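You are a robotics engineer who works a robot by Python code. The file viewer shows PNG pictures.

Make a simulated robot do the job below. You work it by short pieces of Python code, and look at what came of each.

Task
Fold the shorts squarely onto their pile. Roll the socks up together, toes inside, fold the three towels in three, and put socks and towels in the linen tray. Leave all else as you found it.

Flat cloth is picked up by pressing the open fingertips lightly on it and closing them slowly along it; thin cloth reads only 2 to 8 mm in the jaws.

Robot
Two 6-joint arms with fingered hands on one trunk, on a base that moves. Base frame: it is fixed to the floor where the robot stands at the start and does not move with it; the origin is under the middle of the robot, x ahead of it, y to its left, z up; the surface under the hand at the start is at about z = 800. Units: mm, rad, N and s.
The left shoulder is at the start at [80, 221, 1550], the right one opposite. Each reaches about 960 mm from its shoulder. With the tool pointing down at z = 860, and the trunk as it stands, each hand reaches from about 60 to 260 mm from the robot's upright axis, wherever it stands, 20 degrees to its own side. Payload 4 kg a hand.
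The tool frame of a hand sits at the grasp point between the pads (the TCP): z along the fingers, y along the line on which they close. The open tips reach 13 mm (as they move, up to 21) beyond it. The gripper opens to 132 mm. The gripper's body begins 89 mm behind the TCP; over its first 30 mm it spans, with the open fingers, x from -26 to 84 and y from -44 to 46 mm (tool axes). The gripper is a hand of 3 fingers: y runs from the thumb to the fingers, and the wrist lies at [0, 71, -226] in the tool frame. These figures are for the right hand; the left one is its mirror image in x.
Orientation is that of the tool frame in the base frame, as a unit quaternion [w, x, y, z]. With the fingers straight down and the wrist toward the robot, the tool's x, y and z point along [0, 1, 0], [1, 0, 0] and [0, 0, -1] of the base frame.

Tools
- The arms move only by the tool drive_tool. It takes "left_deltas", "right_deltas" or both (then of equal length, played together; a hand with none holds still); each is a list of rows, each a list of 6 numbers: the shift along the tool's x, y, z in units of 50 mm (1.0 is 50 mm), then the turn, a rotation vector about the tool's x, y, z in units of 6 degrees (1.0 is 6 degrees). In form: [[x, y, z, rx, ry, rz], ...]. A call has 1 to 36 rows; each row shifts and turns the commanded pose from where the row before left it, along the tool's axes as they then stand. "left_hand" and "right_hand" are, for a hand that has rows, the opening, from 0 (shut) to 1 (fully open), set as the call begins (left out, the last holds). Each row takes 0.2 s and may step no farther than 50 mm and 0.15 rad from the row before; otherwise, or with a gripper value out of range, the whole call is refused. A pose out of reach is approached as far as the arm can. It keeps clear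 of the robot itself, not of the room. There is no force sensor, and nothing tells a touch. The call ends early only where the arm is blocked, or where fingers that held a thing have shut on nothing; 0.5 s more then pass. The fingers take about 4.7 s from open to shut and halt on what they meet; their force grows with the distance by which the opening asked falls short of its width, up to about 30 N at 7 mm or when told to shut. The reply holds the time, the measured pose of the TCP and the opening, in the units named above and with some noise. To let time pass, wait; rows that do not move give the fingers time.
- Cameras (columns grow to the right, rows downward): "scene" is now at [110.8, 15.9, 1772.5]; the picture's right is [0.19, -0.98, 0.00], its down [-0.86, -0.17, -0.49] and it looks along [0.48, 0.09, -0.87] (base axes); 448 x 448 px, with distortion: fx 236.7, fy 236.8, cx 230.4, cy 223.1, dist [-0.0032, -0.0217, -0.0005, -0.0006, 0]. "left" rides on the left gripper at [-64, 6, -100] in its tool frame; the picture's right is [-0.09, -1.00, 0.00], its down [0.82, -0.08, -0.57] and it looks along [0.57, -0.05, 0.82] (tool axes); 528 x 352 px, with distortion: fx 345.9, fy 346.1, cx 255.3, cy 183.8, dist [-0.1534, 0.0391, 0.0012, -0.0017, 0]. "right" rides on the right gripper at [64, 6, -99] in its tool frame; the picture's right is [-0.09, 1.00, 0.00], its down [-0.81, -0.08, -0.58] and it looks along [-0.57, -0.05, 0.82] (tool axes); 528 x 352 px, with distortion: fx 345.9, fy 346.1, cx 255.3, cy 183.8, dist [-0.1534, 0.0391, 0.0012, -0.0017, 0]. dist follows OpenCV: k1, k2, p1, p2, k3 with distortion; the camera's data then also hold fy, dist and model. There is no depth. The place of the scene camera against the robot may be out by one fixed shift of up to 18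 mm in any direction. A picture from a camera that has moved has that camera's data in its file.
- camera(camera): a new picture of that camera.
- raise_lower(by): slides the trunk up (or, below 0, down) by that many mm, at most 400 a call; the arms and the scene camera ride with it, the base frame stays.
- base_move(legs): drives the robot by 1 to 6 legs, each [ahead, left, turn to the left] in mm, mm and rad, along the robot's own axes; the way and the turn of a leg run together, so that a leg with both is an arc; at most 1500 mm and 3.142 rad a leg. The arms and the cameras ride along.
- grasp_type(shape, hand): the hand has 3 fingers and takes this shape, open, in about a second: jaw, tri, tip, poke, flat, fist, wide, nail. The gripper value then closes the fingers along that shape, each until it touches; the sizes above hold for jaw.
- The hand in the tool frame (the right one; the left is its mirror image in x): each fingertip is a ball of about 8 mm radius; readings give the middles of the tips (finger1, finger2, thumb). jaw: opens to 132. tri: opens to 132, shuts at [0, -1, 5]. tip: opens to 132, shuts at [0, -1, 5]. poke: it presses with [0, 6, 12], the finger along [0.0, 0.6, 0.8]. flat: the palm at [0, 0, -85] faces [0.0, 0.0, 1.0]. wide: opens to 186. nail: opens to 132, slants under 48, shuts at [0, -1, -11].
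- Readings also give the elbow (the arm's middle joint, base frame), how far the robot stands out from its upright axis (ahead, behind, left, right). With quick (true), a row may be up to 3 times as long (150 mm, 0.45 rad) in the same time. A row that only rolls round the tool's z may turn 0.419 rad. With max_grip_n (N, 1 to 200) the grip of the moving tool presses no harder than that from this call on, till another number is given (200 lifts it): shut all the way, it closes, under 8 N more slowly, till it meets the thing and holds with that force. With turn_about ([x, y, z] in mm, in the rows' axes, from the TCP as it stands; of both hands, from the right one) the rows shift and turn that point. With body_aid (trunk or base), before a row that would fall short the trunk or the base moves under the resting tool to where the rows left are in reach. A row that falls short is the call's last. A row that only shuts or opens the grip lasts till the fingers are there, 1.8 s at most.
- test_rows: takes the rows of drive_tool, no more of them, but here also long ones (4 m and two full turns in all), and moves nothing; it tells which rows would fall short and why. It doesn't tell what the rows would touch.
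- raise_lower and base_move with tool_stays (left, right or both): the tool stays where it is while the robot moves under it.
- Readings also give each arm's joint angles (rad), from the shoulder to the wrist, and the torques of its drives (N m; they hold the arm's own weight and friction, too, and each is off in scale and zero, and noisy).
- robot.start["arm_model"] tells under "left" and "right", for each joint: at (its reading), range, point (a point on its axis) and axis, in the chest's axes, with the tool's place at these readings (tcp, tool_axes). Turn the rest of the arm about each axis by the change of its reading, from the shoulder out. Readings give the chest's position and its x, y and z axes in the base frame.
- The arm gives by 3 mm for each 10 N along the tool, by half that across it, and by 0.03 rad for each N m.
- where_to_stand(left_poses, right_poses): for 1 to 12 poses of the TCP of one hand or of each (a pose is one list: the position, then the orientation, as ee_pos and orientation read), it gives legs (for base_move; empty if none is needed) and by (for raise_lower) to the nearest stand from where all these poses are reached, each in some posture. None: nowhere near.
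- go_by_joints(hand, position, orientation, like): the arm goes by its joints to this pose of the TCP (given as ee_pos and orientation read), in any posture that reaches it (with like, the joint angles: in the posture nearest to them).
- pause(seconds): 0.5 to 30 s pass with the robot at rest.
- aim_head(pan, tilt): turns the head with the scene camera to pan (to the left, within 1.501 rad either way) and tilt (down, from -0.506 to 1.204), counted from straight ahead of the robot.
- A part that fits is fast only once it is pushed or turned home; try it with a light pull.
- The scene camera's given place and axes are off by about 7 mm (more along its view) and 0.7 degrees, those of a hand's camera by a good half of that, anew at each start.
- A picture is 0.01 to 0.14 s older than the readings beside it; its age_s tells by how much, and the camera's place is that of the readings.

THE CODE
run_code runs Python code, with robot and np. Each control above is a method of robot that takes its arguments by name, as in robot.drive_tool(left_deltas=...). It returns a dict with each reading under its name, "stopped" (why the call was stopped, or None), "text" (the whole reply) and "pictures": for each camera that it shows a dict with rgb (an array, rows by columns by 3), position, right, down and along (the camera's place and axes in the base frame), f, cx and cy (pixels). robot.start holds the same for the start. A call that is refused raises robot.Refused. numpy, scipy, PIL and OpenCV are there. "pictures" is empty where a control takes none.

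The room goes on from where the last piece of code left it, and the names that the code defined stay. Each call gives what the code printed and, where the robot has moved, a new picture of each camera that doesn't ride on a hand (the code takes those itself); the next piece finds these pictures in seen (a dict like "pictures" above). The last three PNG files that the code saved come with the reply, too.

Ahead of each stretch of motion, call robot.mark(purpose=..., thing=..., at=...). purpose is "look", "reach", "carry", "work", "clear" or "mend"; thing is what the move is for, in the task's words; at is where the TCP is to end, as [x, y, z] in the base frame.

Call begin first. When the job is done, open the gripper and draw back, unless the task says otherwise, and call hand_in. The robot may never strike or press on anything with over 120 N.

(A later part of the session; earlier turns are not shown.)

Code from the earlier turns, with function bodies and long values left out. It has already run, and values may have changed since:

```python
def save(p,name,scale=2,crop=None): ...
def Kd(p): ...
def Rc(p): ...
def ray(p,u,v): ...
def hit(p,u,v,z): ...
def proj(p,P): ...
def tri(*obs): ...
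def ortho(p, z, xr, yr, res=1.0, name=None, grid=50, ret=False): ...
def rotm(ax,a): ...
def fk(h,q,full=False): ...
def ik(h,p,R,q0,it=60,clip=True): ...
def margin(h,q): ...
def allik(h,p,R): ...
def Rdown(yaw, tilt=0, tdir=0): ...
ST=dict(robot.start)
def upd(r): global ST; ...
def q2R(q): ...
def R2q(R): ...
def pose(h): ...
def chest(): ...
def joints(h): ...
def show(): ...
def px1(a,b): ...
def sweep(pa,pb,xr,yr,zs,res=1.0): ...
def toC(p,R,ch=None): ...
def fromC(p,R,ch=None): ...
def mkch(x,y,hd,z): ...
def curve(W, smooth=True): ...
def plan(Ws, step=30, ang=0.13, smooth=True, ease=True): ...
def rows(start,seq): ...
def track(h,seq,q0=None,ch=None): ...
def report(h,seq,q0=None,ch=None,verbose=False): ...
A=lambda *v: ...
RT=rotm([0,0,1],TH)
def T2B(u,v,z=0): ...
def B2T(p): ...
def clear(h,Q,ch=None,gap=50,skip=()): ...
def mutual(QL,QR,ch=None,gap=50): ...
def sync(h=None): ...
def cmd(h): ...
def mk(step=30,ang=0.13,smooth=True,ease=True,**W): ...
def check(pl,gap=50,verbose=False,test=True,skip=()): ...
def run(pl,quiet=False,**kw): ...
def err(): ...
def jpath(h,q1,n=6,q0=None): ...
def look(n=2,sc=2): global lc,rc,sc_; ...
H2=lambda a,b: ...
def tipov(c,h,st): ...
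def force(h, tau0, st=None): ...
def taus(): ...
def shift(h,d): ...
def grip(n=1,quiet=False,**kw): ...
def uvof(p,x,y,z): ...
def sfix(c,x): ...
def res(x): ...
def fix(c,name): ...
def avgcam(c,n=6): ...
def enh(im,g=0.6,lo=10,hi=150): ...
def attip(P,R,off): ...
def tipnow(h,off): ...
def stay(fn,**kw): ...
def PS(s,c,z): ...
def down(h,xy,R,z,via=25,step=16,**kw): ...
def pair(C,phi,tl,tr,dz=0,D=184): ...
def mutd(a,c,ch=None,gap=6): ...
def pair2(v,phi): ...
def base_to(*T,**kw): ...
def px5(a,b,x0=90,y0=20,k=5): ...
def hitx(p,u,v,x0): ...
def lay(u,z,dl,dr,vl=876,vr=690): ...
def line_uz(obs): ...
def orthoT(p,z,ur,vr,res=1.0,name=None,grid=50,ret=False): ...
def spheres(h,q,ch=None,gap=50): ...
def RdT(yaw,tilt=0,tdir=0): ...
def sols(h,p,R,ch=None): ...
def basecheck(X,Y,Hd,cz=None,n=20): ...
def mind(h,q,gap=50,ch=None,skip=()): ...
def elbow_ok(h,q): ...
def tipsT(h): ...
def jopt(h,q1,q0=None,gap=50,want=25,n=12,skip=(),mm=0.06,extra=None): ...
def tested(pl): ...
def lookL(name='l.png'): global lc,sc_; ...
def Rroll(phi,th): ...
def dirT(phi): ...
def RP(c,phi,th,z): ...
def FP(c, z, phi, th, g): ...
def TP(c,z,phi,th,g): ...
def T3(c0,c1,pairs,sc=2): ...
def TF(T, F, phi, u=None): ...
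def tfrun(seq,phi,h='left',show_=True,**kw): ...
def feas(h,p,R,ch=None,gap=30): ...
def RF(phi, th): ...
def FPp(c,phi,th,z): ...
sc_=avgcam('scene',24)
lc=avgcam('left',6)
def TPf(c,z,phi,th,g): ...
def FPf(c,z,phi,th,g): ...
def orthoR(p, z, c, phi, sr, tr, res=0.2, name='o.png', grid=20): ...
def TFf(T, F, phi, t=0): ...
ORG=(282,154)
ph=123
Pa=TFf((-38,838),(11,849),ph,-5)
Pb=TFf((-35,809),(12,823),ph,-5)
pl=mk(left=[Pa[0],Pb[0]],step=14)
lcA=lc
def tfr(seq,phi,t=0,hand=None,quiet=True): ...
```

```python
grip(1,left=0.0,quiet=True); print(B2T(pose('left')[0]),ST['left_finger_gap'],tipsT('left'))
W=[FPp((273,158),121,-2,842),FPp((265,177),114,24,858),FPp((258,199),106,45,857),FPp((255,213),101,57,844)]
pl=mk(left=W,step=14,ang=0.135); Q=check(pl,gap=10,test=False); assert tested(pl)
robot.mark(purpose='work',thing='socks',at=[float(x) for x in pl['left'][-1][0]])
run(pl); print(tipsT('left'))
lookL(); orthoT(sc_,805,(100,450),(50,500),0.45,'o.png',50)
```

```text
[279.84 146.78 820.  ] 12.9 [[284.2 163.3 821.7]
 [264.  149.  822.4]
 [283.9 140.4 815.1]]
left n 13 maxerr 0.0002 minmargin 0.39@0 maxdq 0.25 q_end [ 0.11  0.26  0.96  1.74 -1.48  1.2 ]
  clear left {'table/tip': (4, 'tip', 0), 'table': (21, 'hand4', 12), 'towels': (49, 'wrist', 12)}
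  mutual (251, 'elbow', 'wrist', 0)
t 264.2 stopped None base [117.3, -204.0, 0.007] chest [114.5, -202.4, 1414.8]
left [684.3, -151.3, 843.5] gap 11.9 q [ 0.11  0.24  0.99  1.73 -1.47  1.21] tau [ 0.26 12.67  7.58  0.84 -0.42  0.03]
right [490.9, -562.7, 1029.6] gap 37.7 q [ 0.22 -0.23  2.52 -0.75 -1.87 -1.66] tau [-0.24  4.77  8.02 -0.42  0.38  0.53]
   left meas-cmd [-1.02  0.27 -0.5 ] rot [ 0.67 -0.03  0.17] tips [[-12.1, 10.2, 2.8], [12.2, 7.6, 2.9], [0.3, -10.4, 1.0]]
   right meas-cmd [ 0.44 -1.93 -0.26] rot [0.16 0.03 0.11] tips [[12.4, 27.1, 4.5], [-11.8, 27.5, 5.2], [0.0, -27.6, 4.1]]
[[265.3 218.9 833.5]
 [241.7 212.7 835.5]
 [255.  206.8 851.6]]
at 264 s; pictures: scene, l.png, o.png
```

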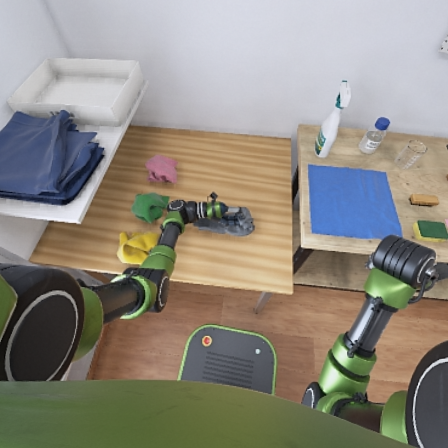

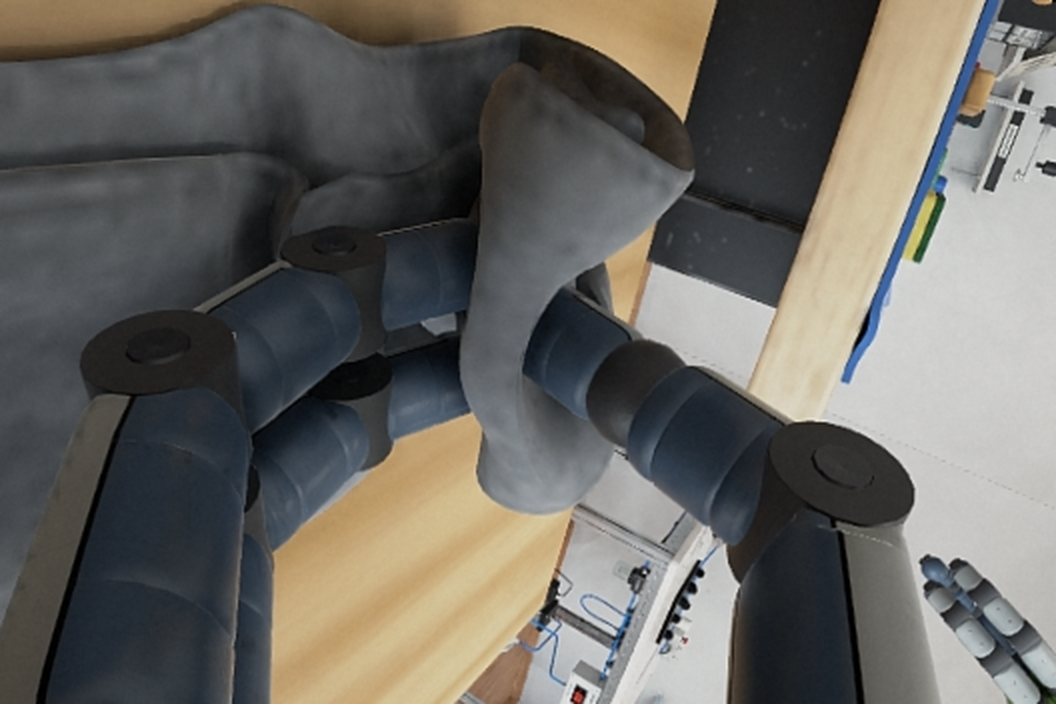

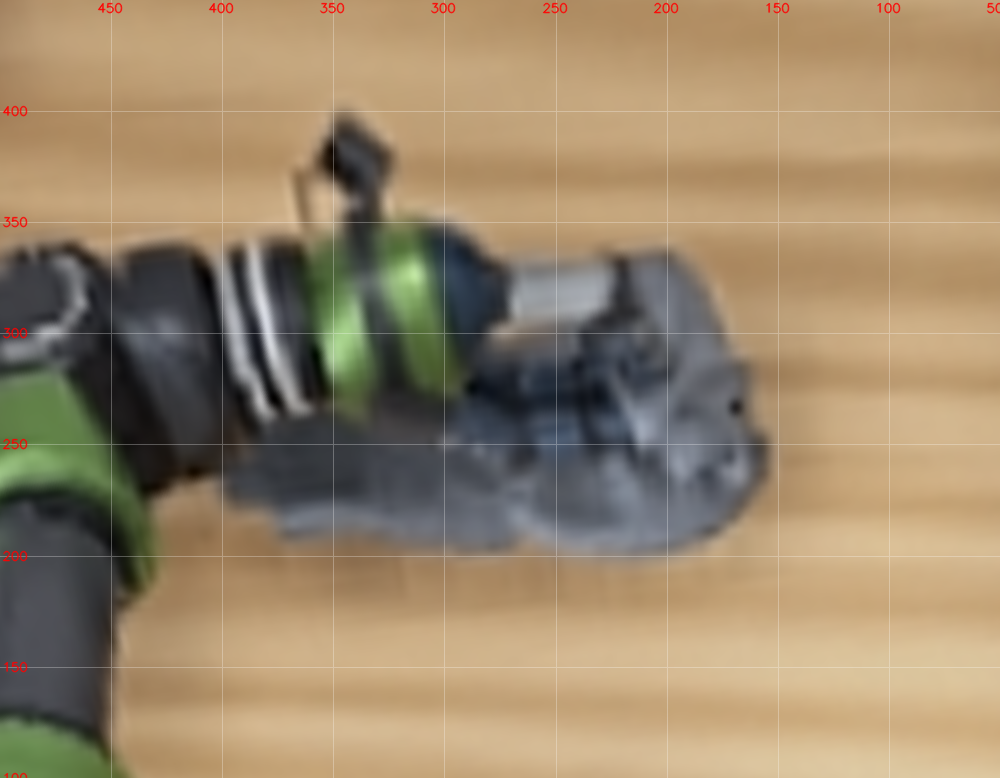

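```python
run(mk(left=[FPp((253,227),99,58,843)],step=8),quiet=True)
tp=tipsT('left')[2]; ph=99; e=np.array([np.cos(np.radians(ph)),np.sin(np.radians(ph))]); c0=tp[:2]; print(tp)
seq=[(1,851,51,17),(3,851,43,22),(5,850,35,27),(6,847,27,32),(7,844,19,34),(7,841,11,34),(7,838,3,34)]
pl={'left':[TPf(c0+e*s,z,ph,th,g) for s,z,th,g in seq]}; check(pl,gap=28,test=False); assert tested(pl)
run(pl,left_hand=34/132); print(tipsT('left'))
lookL(); orthoT(sc_,805,(100,450),(50,500),0.45,'o.png',50)
```

```text
[254.  221.7 850. ]
left n 7 maxerr 0.0001 minmargin 0.50@0 maxdq 0.15 q_end [-0.11  0.24  1.45  0.71 -1.44  1.89]
  clear left {'table/tip': (10, 'tip', 0), 'table': (21, 'hand4', 0), 'towels': (34, 'wrist', 0)}
  mutual (316, 'elbow', 'elbow', 6)
t 267.8 stopped None base [117.3, -204.0, 0.007] chest [114.7, -202.4, 1414.8]
left [675.5, -109.9, 840.8] gap 35.7 q [-0.11  0.23  1.47  0.7  -1.44  1.89] tau [-0.68 14.05  8.02  0.56  0.29 -0.05]
right [491.0, -562.6, 1029.5] gap 37.7 q [ 0.22 -0.23  2.52 -0.75 -1.87 -1.66] tau [ 0.5   5.01  7.59 -0.47  0.31  0.54]
   left meas-cmd [-0.9   0.7   0.17] rot [ 0.26 -0.22 -0.16] tips [[-11.6, 24.3, 5.4], [12.5, 25.9, 5.6], [0.8, -27.4, 4.2]]
   right meas-cmd [ 0.41 -1.81 -0.31] rot [0.05 0.03 0.09] tips [[12.4, 27.1, 4.5], [-11.8, 27.5, 5.2], [0.0, -27.6, 4.1]]
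[[255.8 280.7 834.3]
 [231.7 278.6 833.9]
 [251.4 227.9 837.9]]
at 268 s; pictures: scene, l.png, o.png
```

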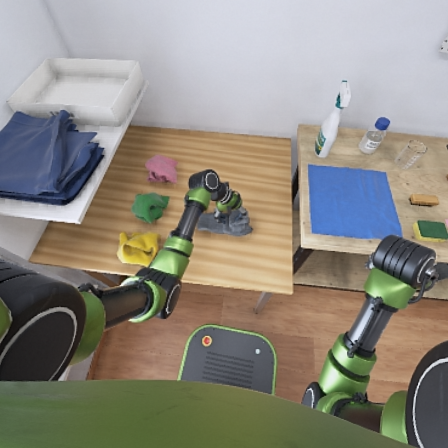

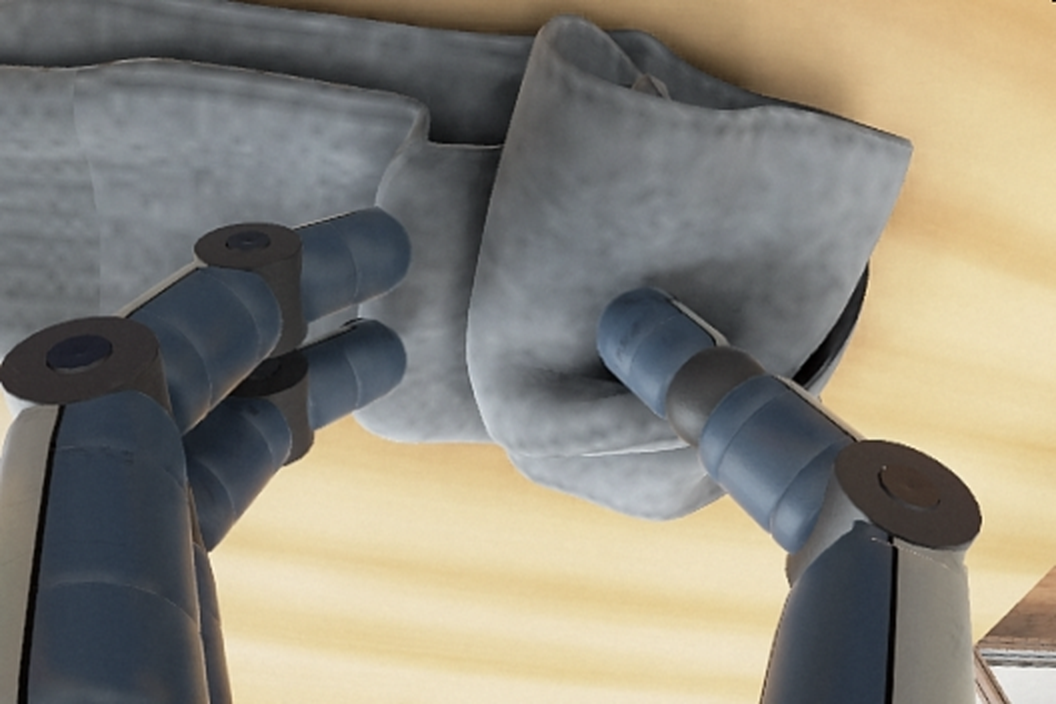

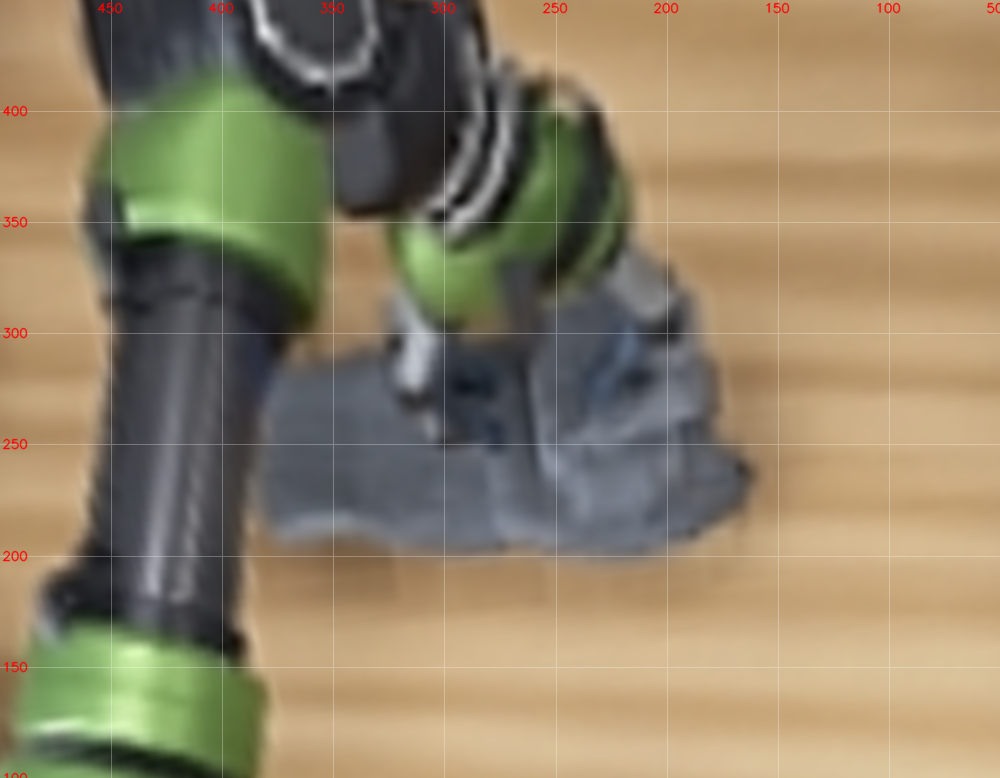

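```python
lcA=lc
P=TPf((258,200),868,99,-8,48)
robot.mark(purpose='reach',thing='socks',at=[float(x) for x in P[0]])
pl=mk(left=[TPf((252,226),860,99,-2,36),P],step=14)
run({'left':pl['left'][:2]},quiet=True); run({'left':pl['left'][2:]},left_hand=48/132,quiet=True); print(tipsT('left'))
lookL(); orthoR(lc,825,(255,220),99,(-90,110),(-80,70))
```

```text
[[258.4 265.2 876.5]
 [235.3 261.9 876.6]
 [258.2 199.4 867.8]]
at 270 s; pictures: scene, l.png, o.png
```

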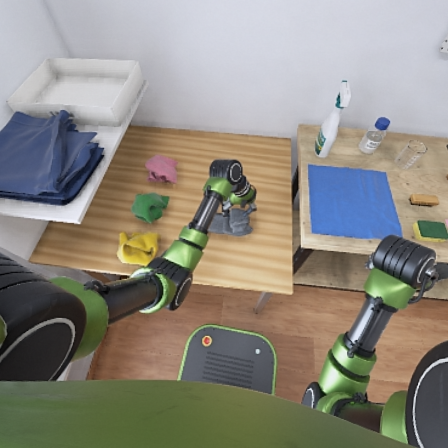

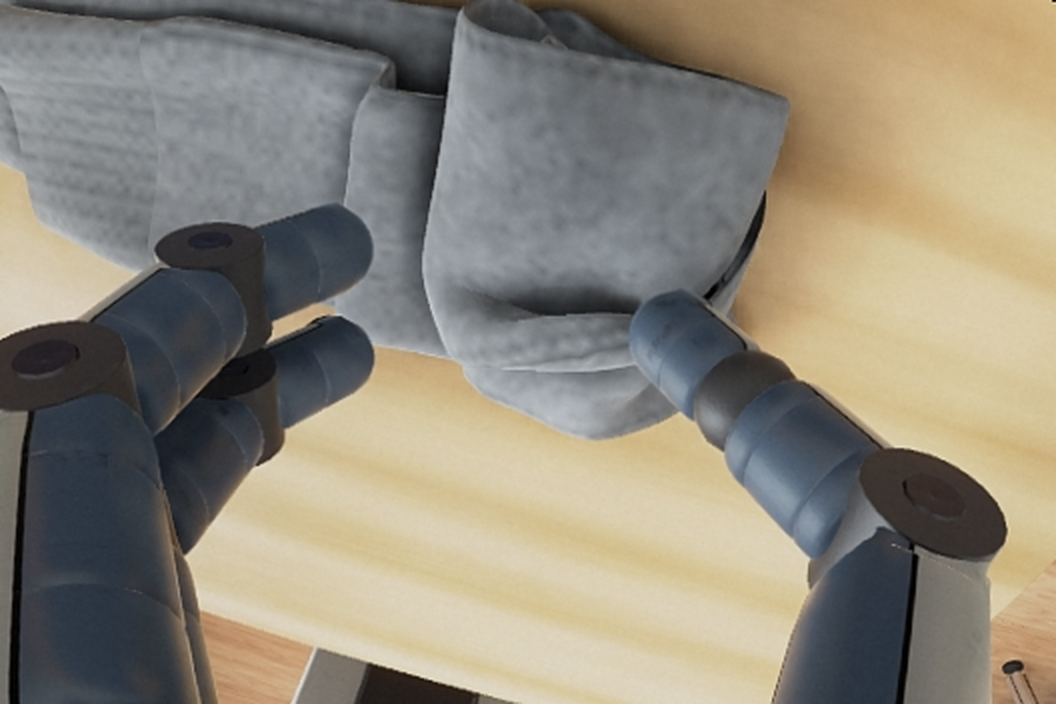

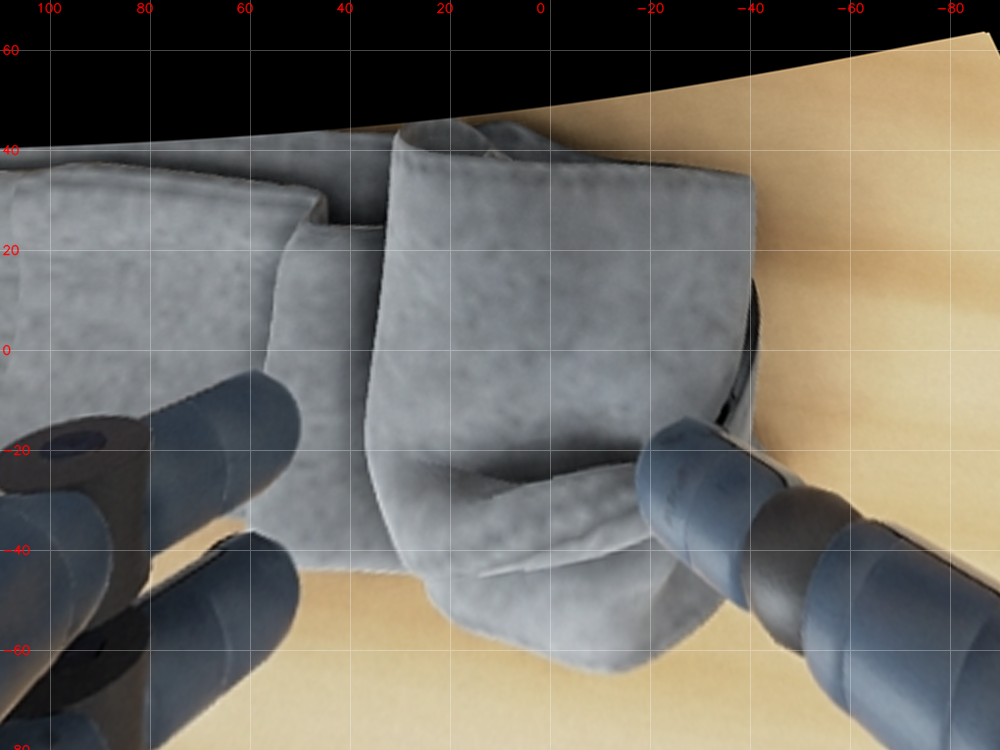

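```python
ORG=(255,220); ph=98
Pa=TFf((-58,846),(6,864),ph,-2); Pb=TFf((-55,809.5),(6,830),ph,-2); print(Pa[1:],Pb[1:])
pl=mk(left=[Pa[0],Pb[0]],step=14); check(pl,gap=48,test=False); assert tested(pl)
robot.mark(purpose='reach',thing='socks',at=[float(x) for x in Pb[0][0]])
run(pl); print(tipsT('left')); lcA=lc
lookL()
```

```text
(np.float64(0.3748718223816564), np.float64(-16.57038278236519)) (np.float64(0.3587313986911582), np.float64(-19.465994853267294))
left n 7 maxerr 0.0000 minmargin 0.48@0 maxdq 0.08 q_end [-0.38  0.44  1.15  0.3  -1.4   2.13]
  clear left {'table/tip': (-1, 'tip', 6), 'table': (36, 'hand5', 6)}
  mutual (277, 'wrist', 'wrist', 3)
t 271.9 stopped None base [117.3, -204.0, 0.007] chest [114.3, -203.2, 1414.9]
left [688.2, -170.6, 825.1] gap 47.9 q [-0.39  0.43  1.17  0.29 -1.4   2.14] tau [-0.26 15.06  7.01 -0.04  0.3  -0.08]
right [490.6, -563.3, 1029.4] gap 37.7 q [ 0.22 -0.23  2.52 -0.75 -1.87 -1.66] tau [ 0.69  5.14  7.17 -0.48  0.38  0.54]
   left meas-cmd [ 0.08 -0.61  0.94] rot [ 0.48 -0.35  0.01] tips [[-11.0, 32.1, 5.2], [12.4, 32.5, 5.1], [-0.5, -32.4, 4.1]]
   right meas-cmd [ 0.33 -1.9  -0.4 ] rot [0.13 0.03 0.12] tips [[12.4, 27.1, 4.5], [-11.8, 27.5, 5.2], [0.0, -27.6, 4.1]]
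[[263.  227.  831.2]
 [239.8 224.1 831.3]
 [261.3 165.1 810.2]]
at 272 s; pictures: scene, l.png
```

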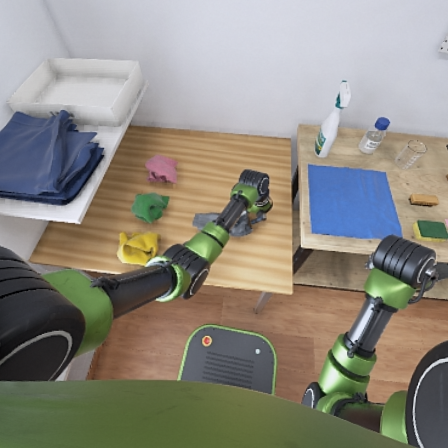

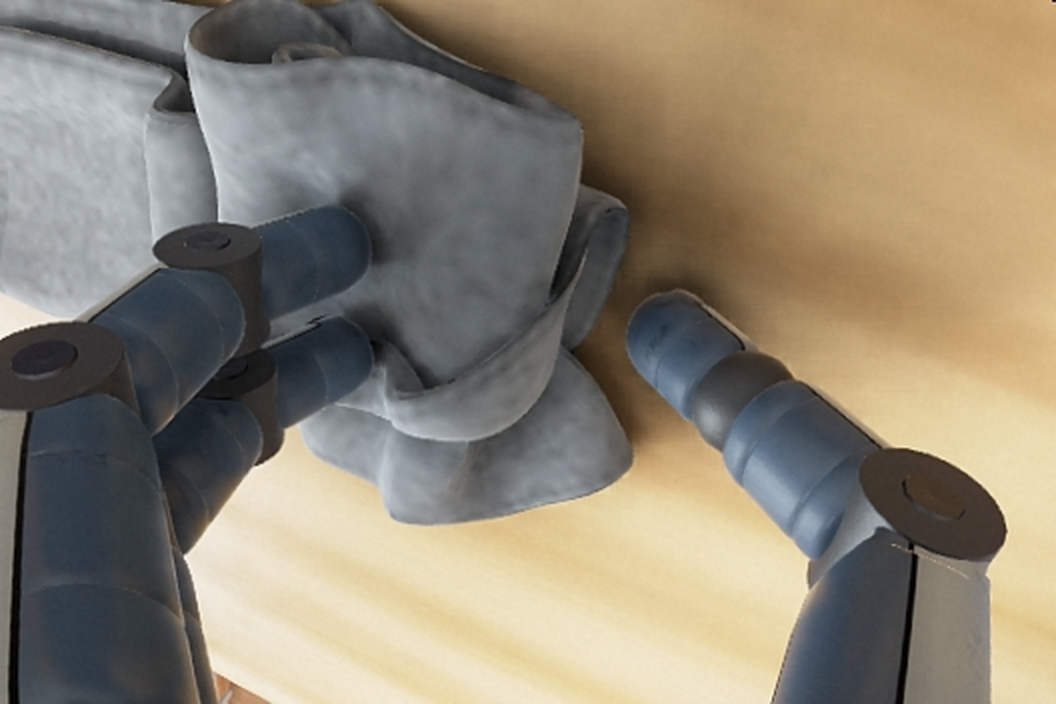

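```python
F=(6,830)
robot.mark(purpose='work',thing='socks',at=[float(x) for x in T2B(247,285,850)])
tfr([((-49,808.8),F),((-43,808.8),F),((-37.5,809),F),((-32,810),F),((-27,812),F),((-22,815),(6,829))],ph,-2,hand=0.0)
grip(1,left=0.0,quiet=True); print(B2T(pose('left')[0]),ST['left_finger_gap'],tipsT('left'))
lookL()
```

```text
[[264.5 227.5 827.4]
 [239.9 222.2 827.2]
 [255.7 199.9 815.4]] 2.0
[253.6  210.36 826.7 ] 5.4 [[264.8 225.8 827.9]
 [240.5 221.2 826.6]
 [255.4 202.  818.6]]
at 276 s; pictures: scene, l.png
```

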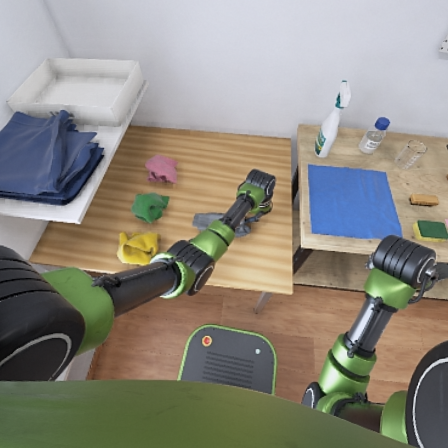

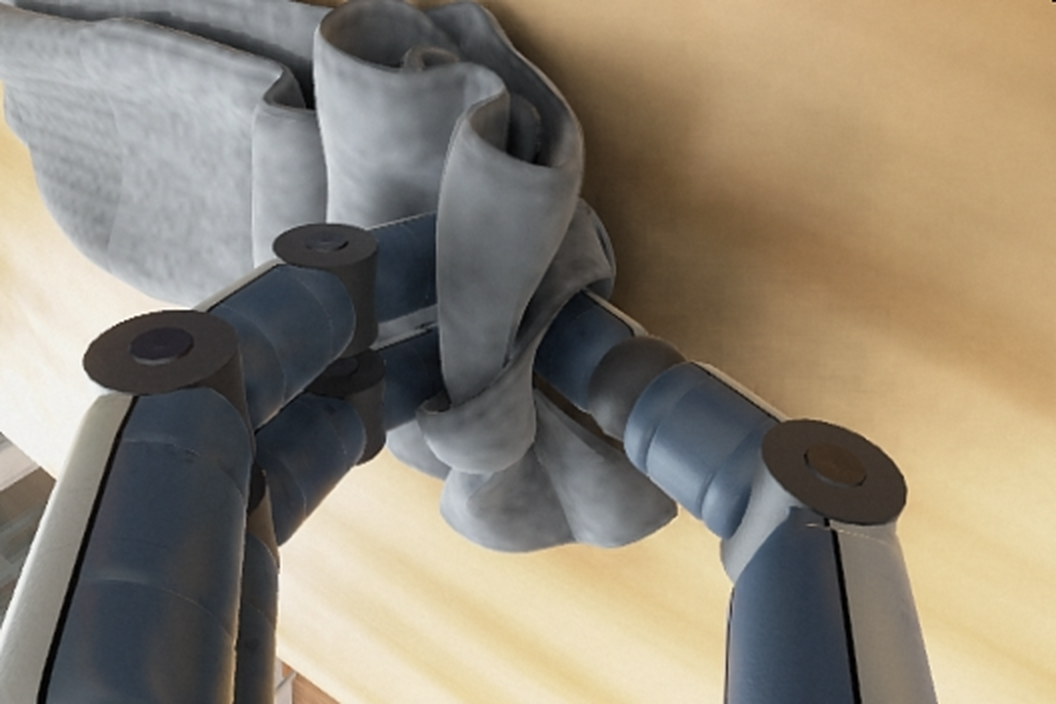

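```python
W=[FPp((254,203),98,-2,850),FPp((253,220),98,25,870),FPp((251,248),97,45,870),FPp((249,274),97,53,853)]
pl=mk(left=W,step=14,ang=0.135); Q=check(pl,gap=10,test=False); assert tested(pl)
run(pl); print(tipsT('left'))
lookL(); orthoT(sc_,805,(100,450),(50,500),0.45,'o.png',50)
```

```text
left n 13 maxerr 0.0001 minmargin 0.37@12 maxdq 0.15 q_end [ 0.24  0.28  1.01  1.61 -1.64  1.29]
  clear left {'table/tip': (10, 'tip', 0), 'table': (34, 'hand3', 12), 'towels': (2, 'wrist', 12)}
  mutual (279, 'wrist', 'wrist', 0)
t 279.5 stopped None base [117.3, -204.0, 0.007] chest [114.7, -202.2, 1414.8]
left [674.5, -90.8, 853.7] gap 5.1 q [ 0.24  0.26  1.04  1.6  -1.64  1.3 ] tau [ 0.11 13.89  7.18  1.12 -0.34 -0.04]
right [491.0, -562.5, 1029.6] gap 37.7 q [ 0.22 -0.23  2.52 -0.75 -1.87 -1.66] tau [ 0.33  4.92  7.06 -0.43  0.34  0.55]
   left meas-cmd [-0.79  0.3   0.7 ] rot [ 0.29 -0.14 -0.07] tips [[-11.2, 11.0, 5.0], [11.8, 10.4, 5.0], [-0.7, -12.4, 4.3]]
   right meas-cmd [ 0.37 -1.87 -0.28] rot [0.06 0.04 0.09] tips [[12.4, 27.1, 4.5], [-11.8, 27.5, 5.2], [0.0, -27.6, 4.1]]
[[259.1 278.4 842. ]
 [236.3 275.2 842.4]
 [250.2 263.6 861. ]]
at 282 s; pictures: scene, l.png, o.png
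```

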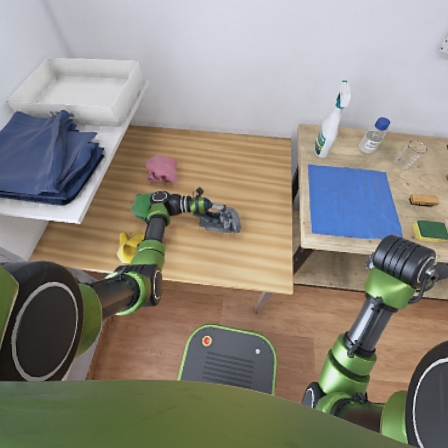

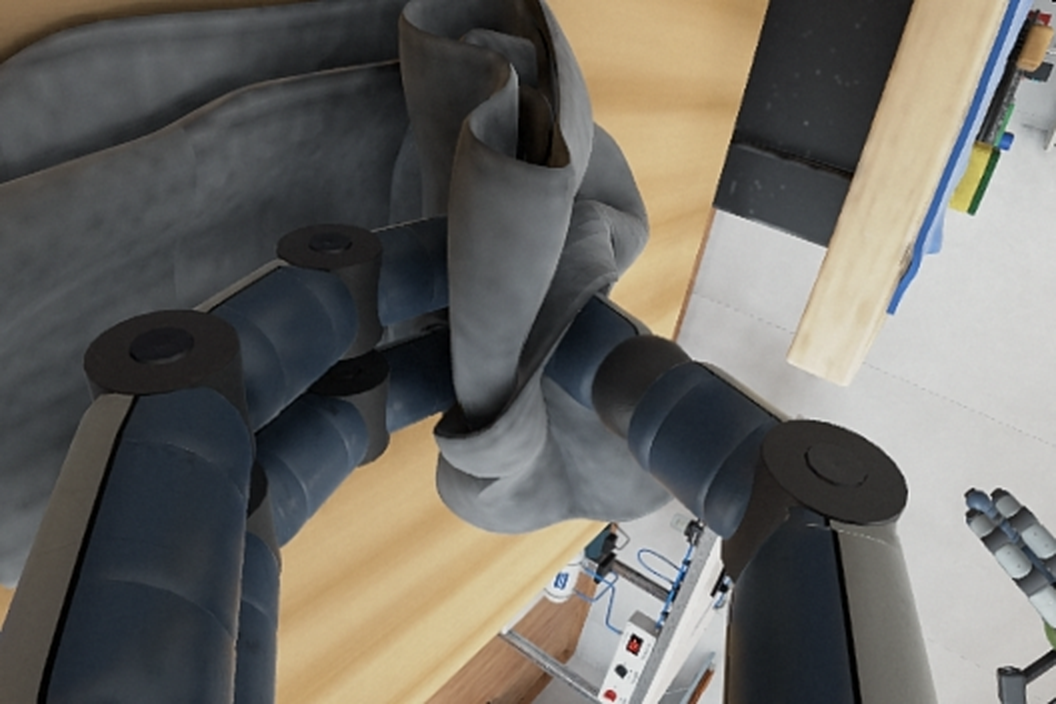

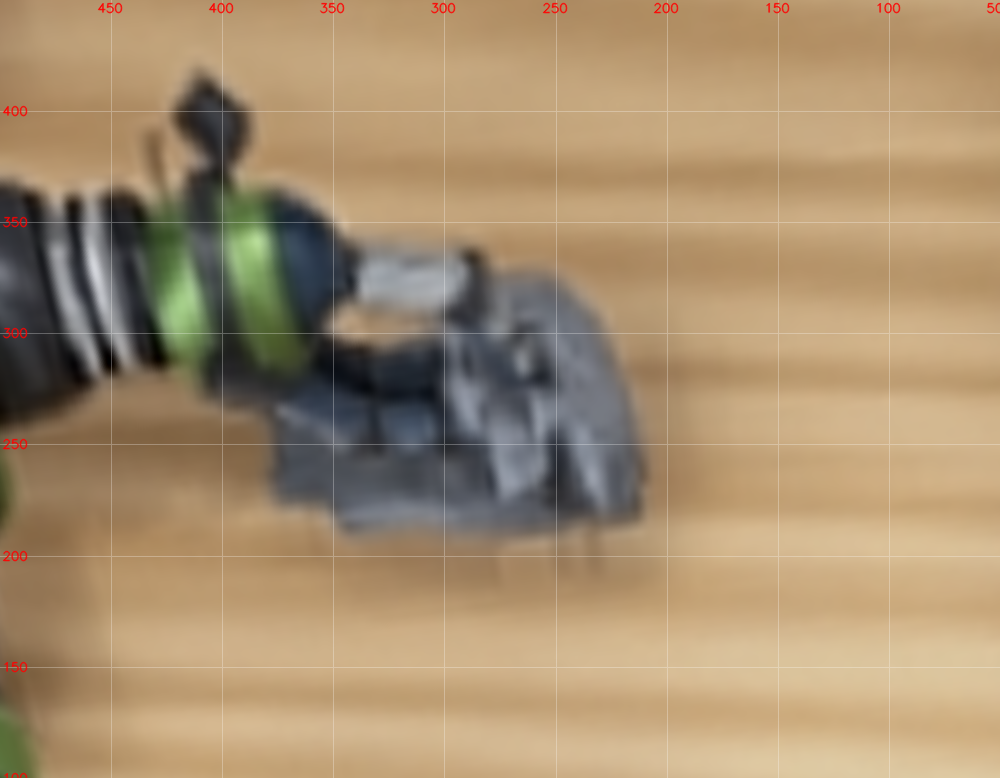

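```python
pl=mk(left=[FPp((247,305),96,46,849)],step=9); check(pl,gap=10,test=False)
run(pl,quiet=True)
lcB=avgcam('left',2); save(lcB,'l0.png',2)
tp=tipsT('left')[2]; ph=96; e=np.array([np.cos(np.radians(ph)),np.sin(np.radians(ph))]); c0=tp[:2]; print(tp)
seq=[(2,856,39,15),(4,855,31,20),(6,854,23,26),(7,851,15,31),(8,848,7,36),(8,845,0,38)]
pl={'left':[TPf(c0+e*s,z,ph,th,g) for s,z,th,g in seq]}; check(pl,gap=28,test=False); assert tested(pl)
run(pl,left_hand=38/132); print(tipsT('left'))
lookL(); orthoT(sc_,805,(100,450),(50,500),0.45,'o.png',50)
```

```text
left n 5 maxerr 0.0002 minmargin 0.34@4 maxdq 0.03 q_end [ 0.28  0.27  1.09  1.48 -1.67  1.35]
  clear left {'table/tip': (26, 'tip', 4), 'table': (34, 'hand3', 0), 'towels': (2, 'wrist', 0)}
  mutual (322, 'upper', 'upper', 4)
[248.3 294.1 855.3]
left n 6 maxerr 0.0001 minmargin 0.37@0 maxdq 0.14 q_end [ 0.03  0.23  1.5   0.69 -1.6   1.78]
  clear left {'table/tip': (21, 'tip', 0), 'table': (42, 'hand3', 0), 'towels': (34, 'wrist', 0)}
  mutual (322, 'upper', 'upper', 5)
t 285.2 stopped None base [117.3, -204.0, 0.007] chest [114.8, -202.4, 1414.8]
left [667.3, -35.7, 849.8] gap 39.4 q [ 0.02  0.22  1.52  0.68 -1.61  1.78] tau [-0.63 13.64  7.85  0.4   0.24  0.04]
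right [491.2, -562.7, 1029.5] gap 37.7 q [ 0.22 -0.23  2.52 -0.75 -1.87 -1.66] tau [ 0.66  4.7   7.83 -0.39  0.36  0.46]
   left meas-cmd [ 0.16 -0.08  0.8 ] rot [ 0.47 -0.08 -0.04] tips [[-11.7, 26.8, 4.9], [12.0, 27.3, 5.1], [0.4, -28.3, 3.8]]
   right meas-cmd [ 0.55 -1.91 -0.27] rot [0.05 0.03 0.09] tips [[12.4, 27.1, 4.5], [-11.8, 27.5, 5.2], [0.0, -27.6, 4.1]]
[[253.6 357.7 845.1]
 [229.9 355.8 844.9]
 [247.2 301.7 845.8]]
at 286 s; pictures: scene, l0.png, l.png, o.png
```

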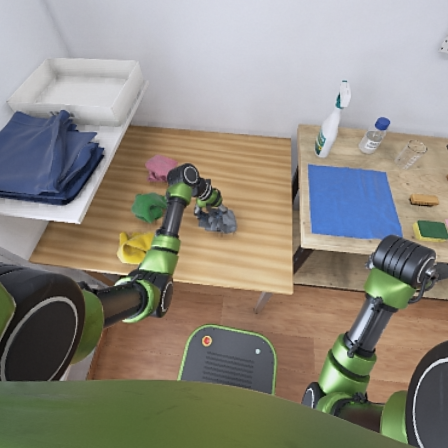

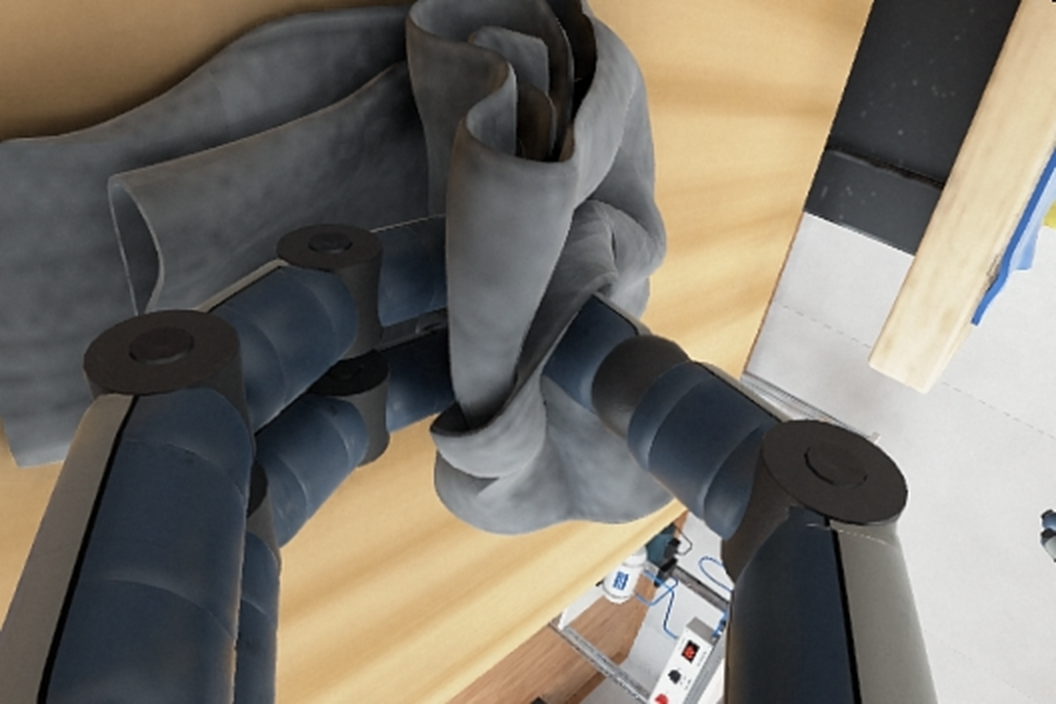

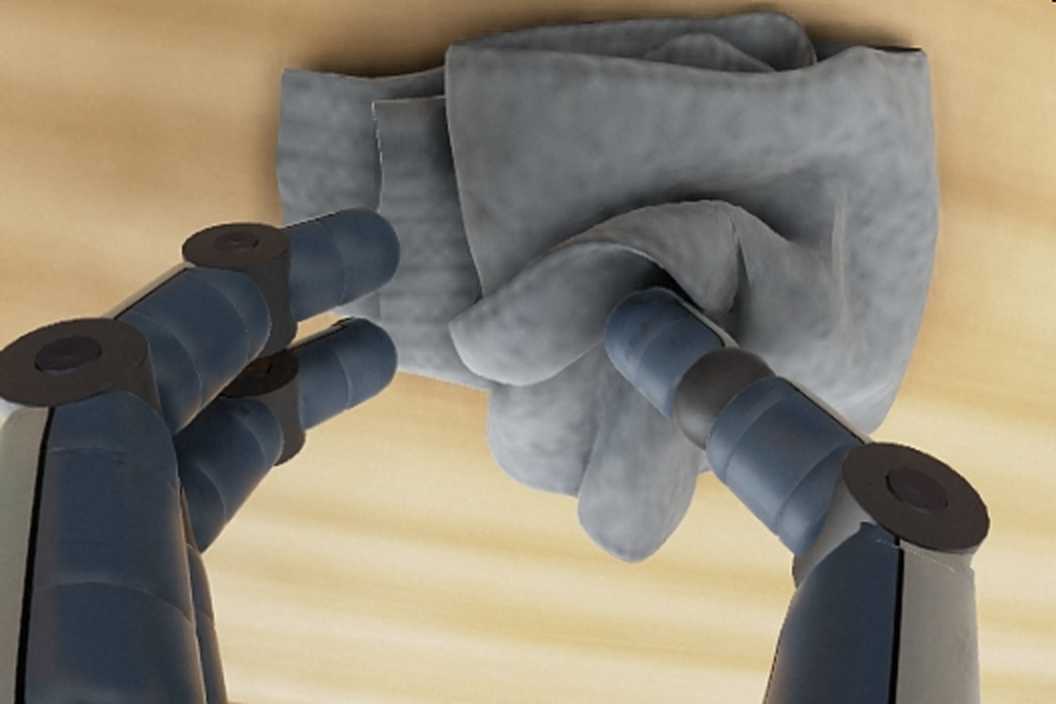

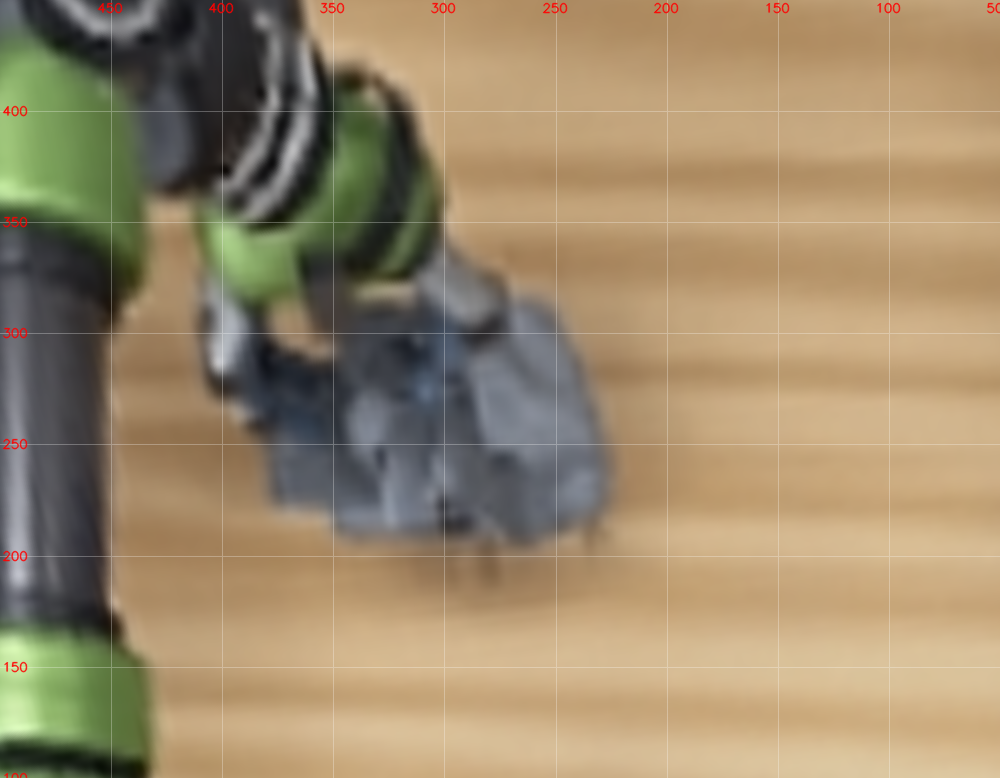

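```python
lcA=lc
P=TPf((252,275),878,96,-8,40)
robot.mark(purpose='reach',thing='socks',at=[float(x) for x in P[0]])
pl=mk(left=[TPf((246,300),872,96,-2,38),P],step=14)
run(pl,quiet=True); print(tipsT('left'))
lookL(); orthoR(lc,830,(250,290),96,(-90,110),(-80,70))
```

```text
[[257.3 331.3 885.2]
 [233.7 329.4 884.9]
 [251.  275.6 878.3]]
at 287 s; pictures: scene, l.png, o.png
```

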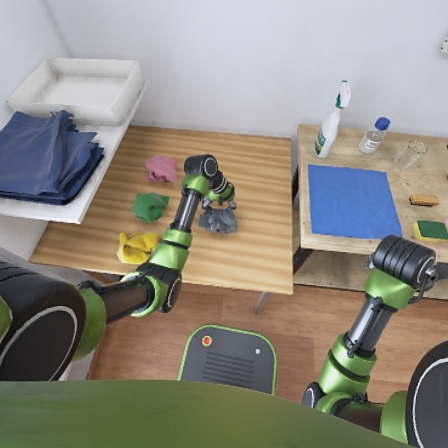

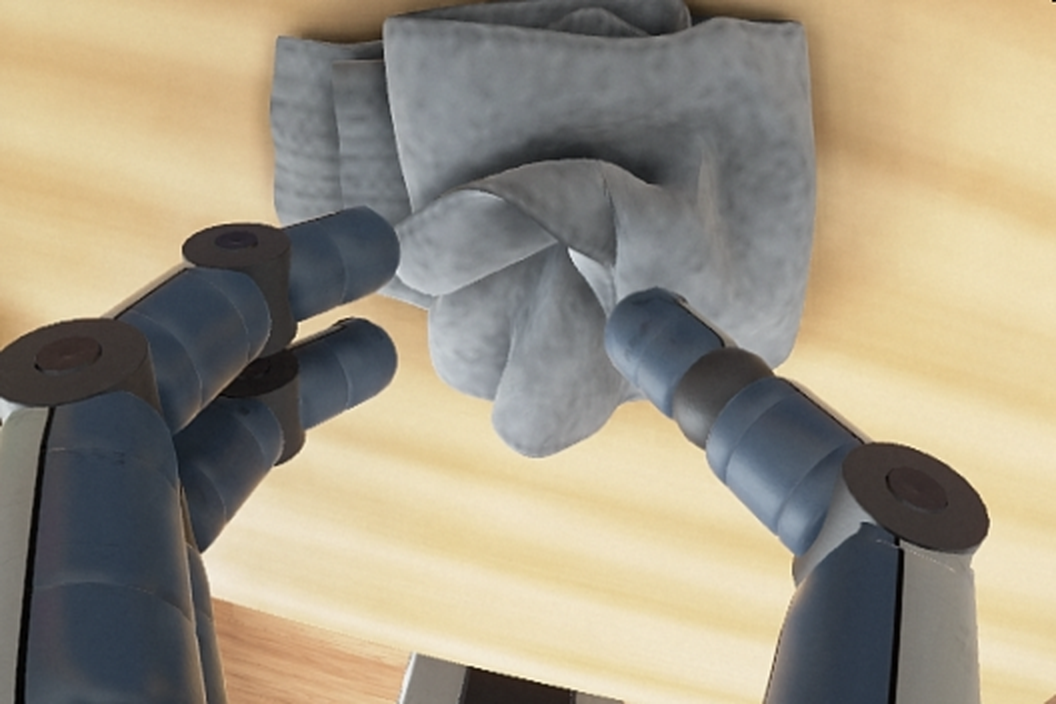

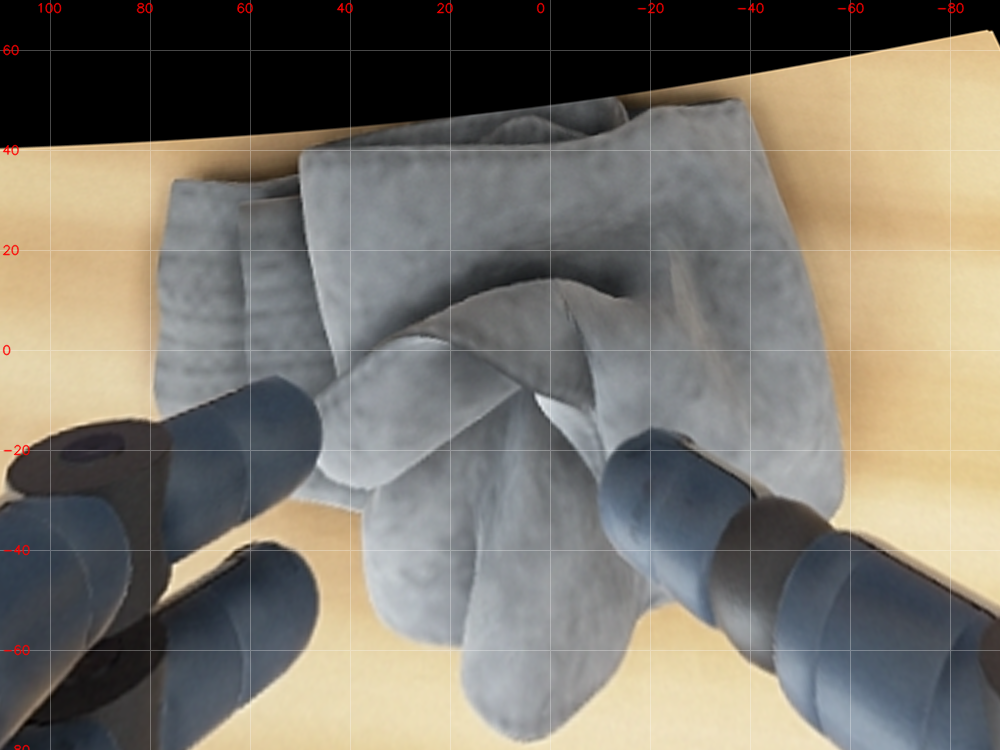

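```python
ORG=(250,290); ph=103
Pa=TFf((-29,856),(22,870),ph,2); Pb=TFf((-30,819),(22,835),ph,2); print(Pa[1:],Pb[1:])
pl=mk(left=[Pa[0],Pb[0]],step=12); check(pl,gap=40,test=False); assert tested(pl)
robot.mark(purpose='reach',thing='socks',at=[float(x) for x in Pb[0][0]])
run(pl); print(tipsT('left')); lcA=lc
lookL()
```

```text
(np.float64(0.27186872188416217), np.float64(-16.433376396532296)) (np.float64(0.28337789420410436), np.float64(-18.15572777084433))
left n 7 maxerr 0.0002 minmargin 0.36@0 maxdq 0.07 q_end [-0.21  0.32  1.35  0.34 -1.49  2.07]
  clear left {'table/tip': (8, 'tip', 6), 'table': (45, 'hand5', 6)}
  mutual (311, 'elbow', 'elbow', 5)
t 289.1 stopped None base [117.3, -204.0, 0.007] chest [114.6, -202.9, 1414.8]
left [678.4, -79.1, 832.8] gap 39.1 q [-0.21  0.32  1.36  0.33 -1.5   2.07] tau [ 0.06 13.79  7.54  0.13  0.19 -0.05]
right [490.9, -563.0, 1029.4] gap 37.7 q [ 0.22 -0.23  2.52 -0.75 -1.87 -1.66] tau [ 0.95  5.19  6.67 -0.44  0.33  0.48]
   left meas-cmd [-0.17  0.11  1.37] rot [ 0.11 -0.08 -0.16] tips [[-11.7, 26.8, 4.9], [12.0, 27.3, 5.1], [0.4, -28.3, 3.8]]
   right meas-cmd [ 0.41 -1.78 -0.34] rot [0.14 0.02 0.12] tips [[12.4, 27.1, 4.5], [-11.8, 27.5, 5.2], [0.0, -27.6, 4.1]]
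[[258.3 314.7 836.6]
 [235.1 309.9 836.5]
 [258.2 260.6 820.3]]
at 291 s; pictures: scene, l.png
```

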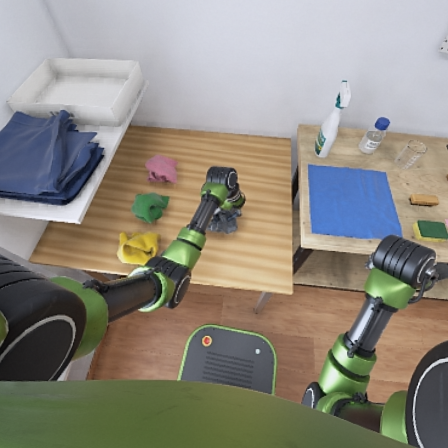

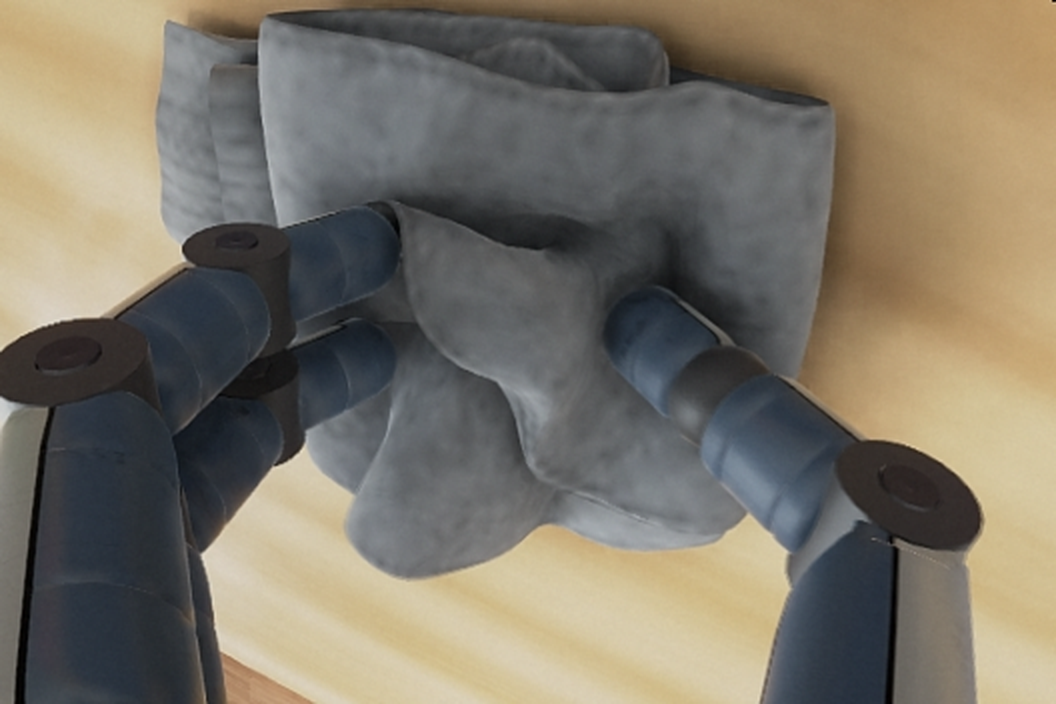

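```python
F=(22,835.5)
robot.mark(purpose='work',thing='socks',at=[float(x) for x in T2B(255,270,860)])
tfr([((-24,818.5),F),((-18,819),F),((-12,820.5),F),((-6,823.5),(22,835))],ph,2,hand=0.0)
grip(1,left=0.0,quiet=True); print(B2T(pose('left')[0]),ST['left_finger_gap'],tipsT('left'))
lcB=avgcam('left',2); save(lcB,'l0.png',2)
W=[FPp((254,292),102,0,868),FPp((257,280),101,30,898),FPp((260,262),100,58,900)]
pl=mk(left=W,step=16,ang=0.135); Q=check(pl,gap=10,test=False); assert tested(pl)
run(pl); print(tipsT('left'))
lookL(); orthoT(sc_,805,(100,450),(50,500),0.45,'o.png',50)
```

```text
[[258.7 313.  834.1]
 [235.2 306.6 835.1]
 [252.6 286.5 825.3]] 6.5
[250.61 296.64 834.4 ] 0.0 [[259.9 307.7 832. ]
 [237.1 300.7 831. ]
 [251.4 290.9 827.9]]
left n 12 maxerr 0.0001 minmargin 0.42@11 maxdq 0.14 q_end [ 0.22  0.23  1.15  1.71 -1.58  1.39]
  clear left {'table/tip': (20, 'tip', 0), 'table': (53, 'hand5', 0), 'towels': (29, 'wrist', 11)}
  mutual (312, 'elbow', 'elbow', 0)
t 296.8 stopped None base [117.3, -204.0, 0.007] chest [114.8, -202.2, 1414.8]
left [687.0, -101.9, 900.8] gap 0.0 q [ 0.22  0.22  1.18  1.7  -1.58  1.4 ] tau [-0.44 13.15  7.76  1.05 -0.17 -0.01]
right [491.1, -562.5, 1029.6] gap 37.7 q [ 0.22 -0.23  2.52 -0.75 -1.87 -1.66] tau [ 0.53  4.5   7.28 -0.48  0.37  0.51]
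   left meas-cmd [-0.06  0.44  0.8 ] rot [ 0.46 -0.28  0.05] tips [[-11.6, 6.5, 6.7], [11.7, 4.9, 4.5], [-0.3, -6.5, 3.4]]
   right meas-cmd [ 0.41 -1.87 -0.24] rot [0.06 0.03 0.09] tips [[12.4, 27.1, 4.5], [-11.8, 27.5, 5.2], [0.0, -27.6, 4.1]]
[[271.8 262.3 891.8]
 [248.7 259.3 894.2]
 [261.3 256.2 904.5]]
at 297 s; pictures: scene, l0.png, l.png, o.png
```

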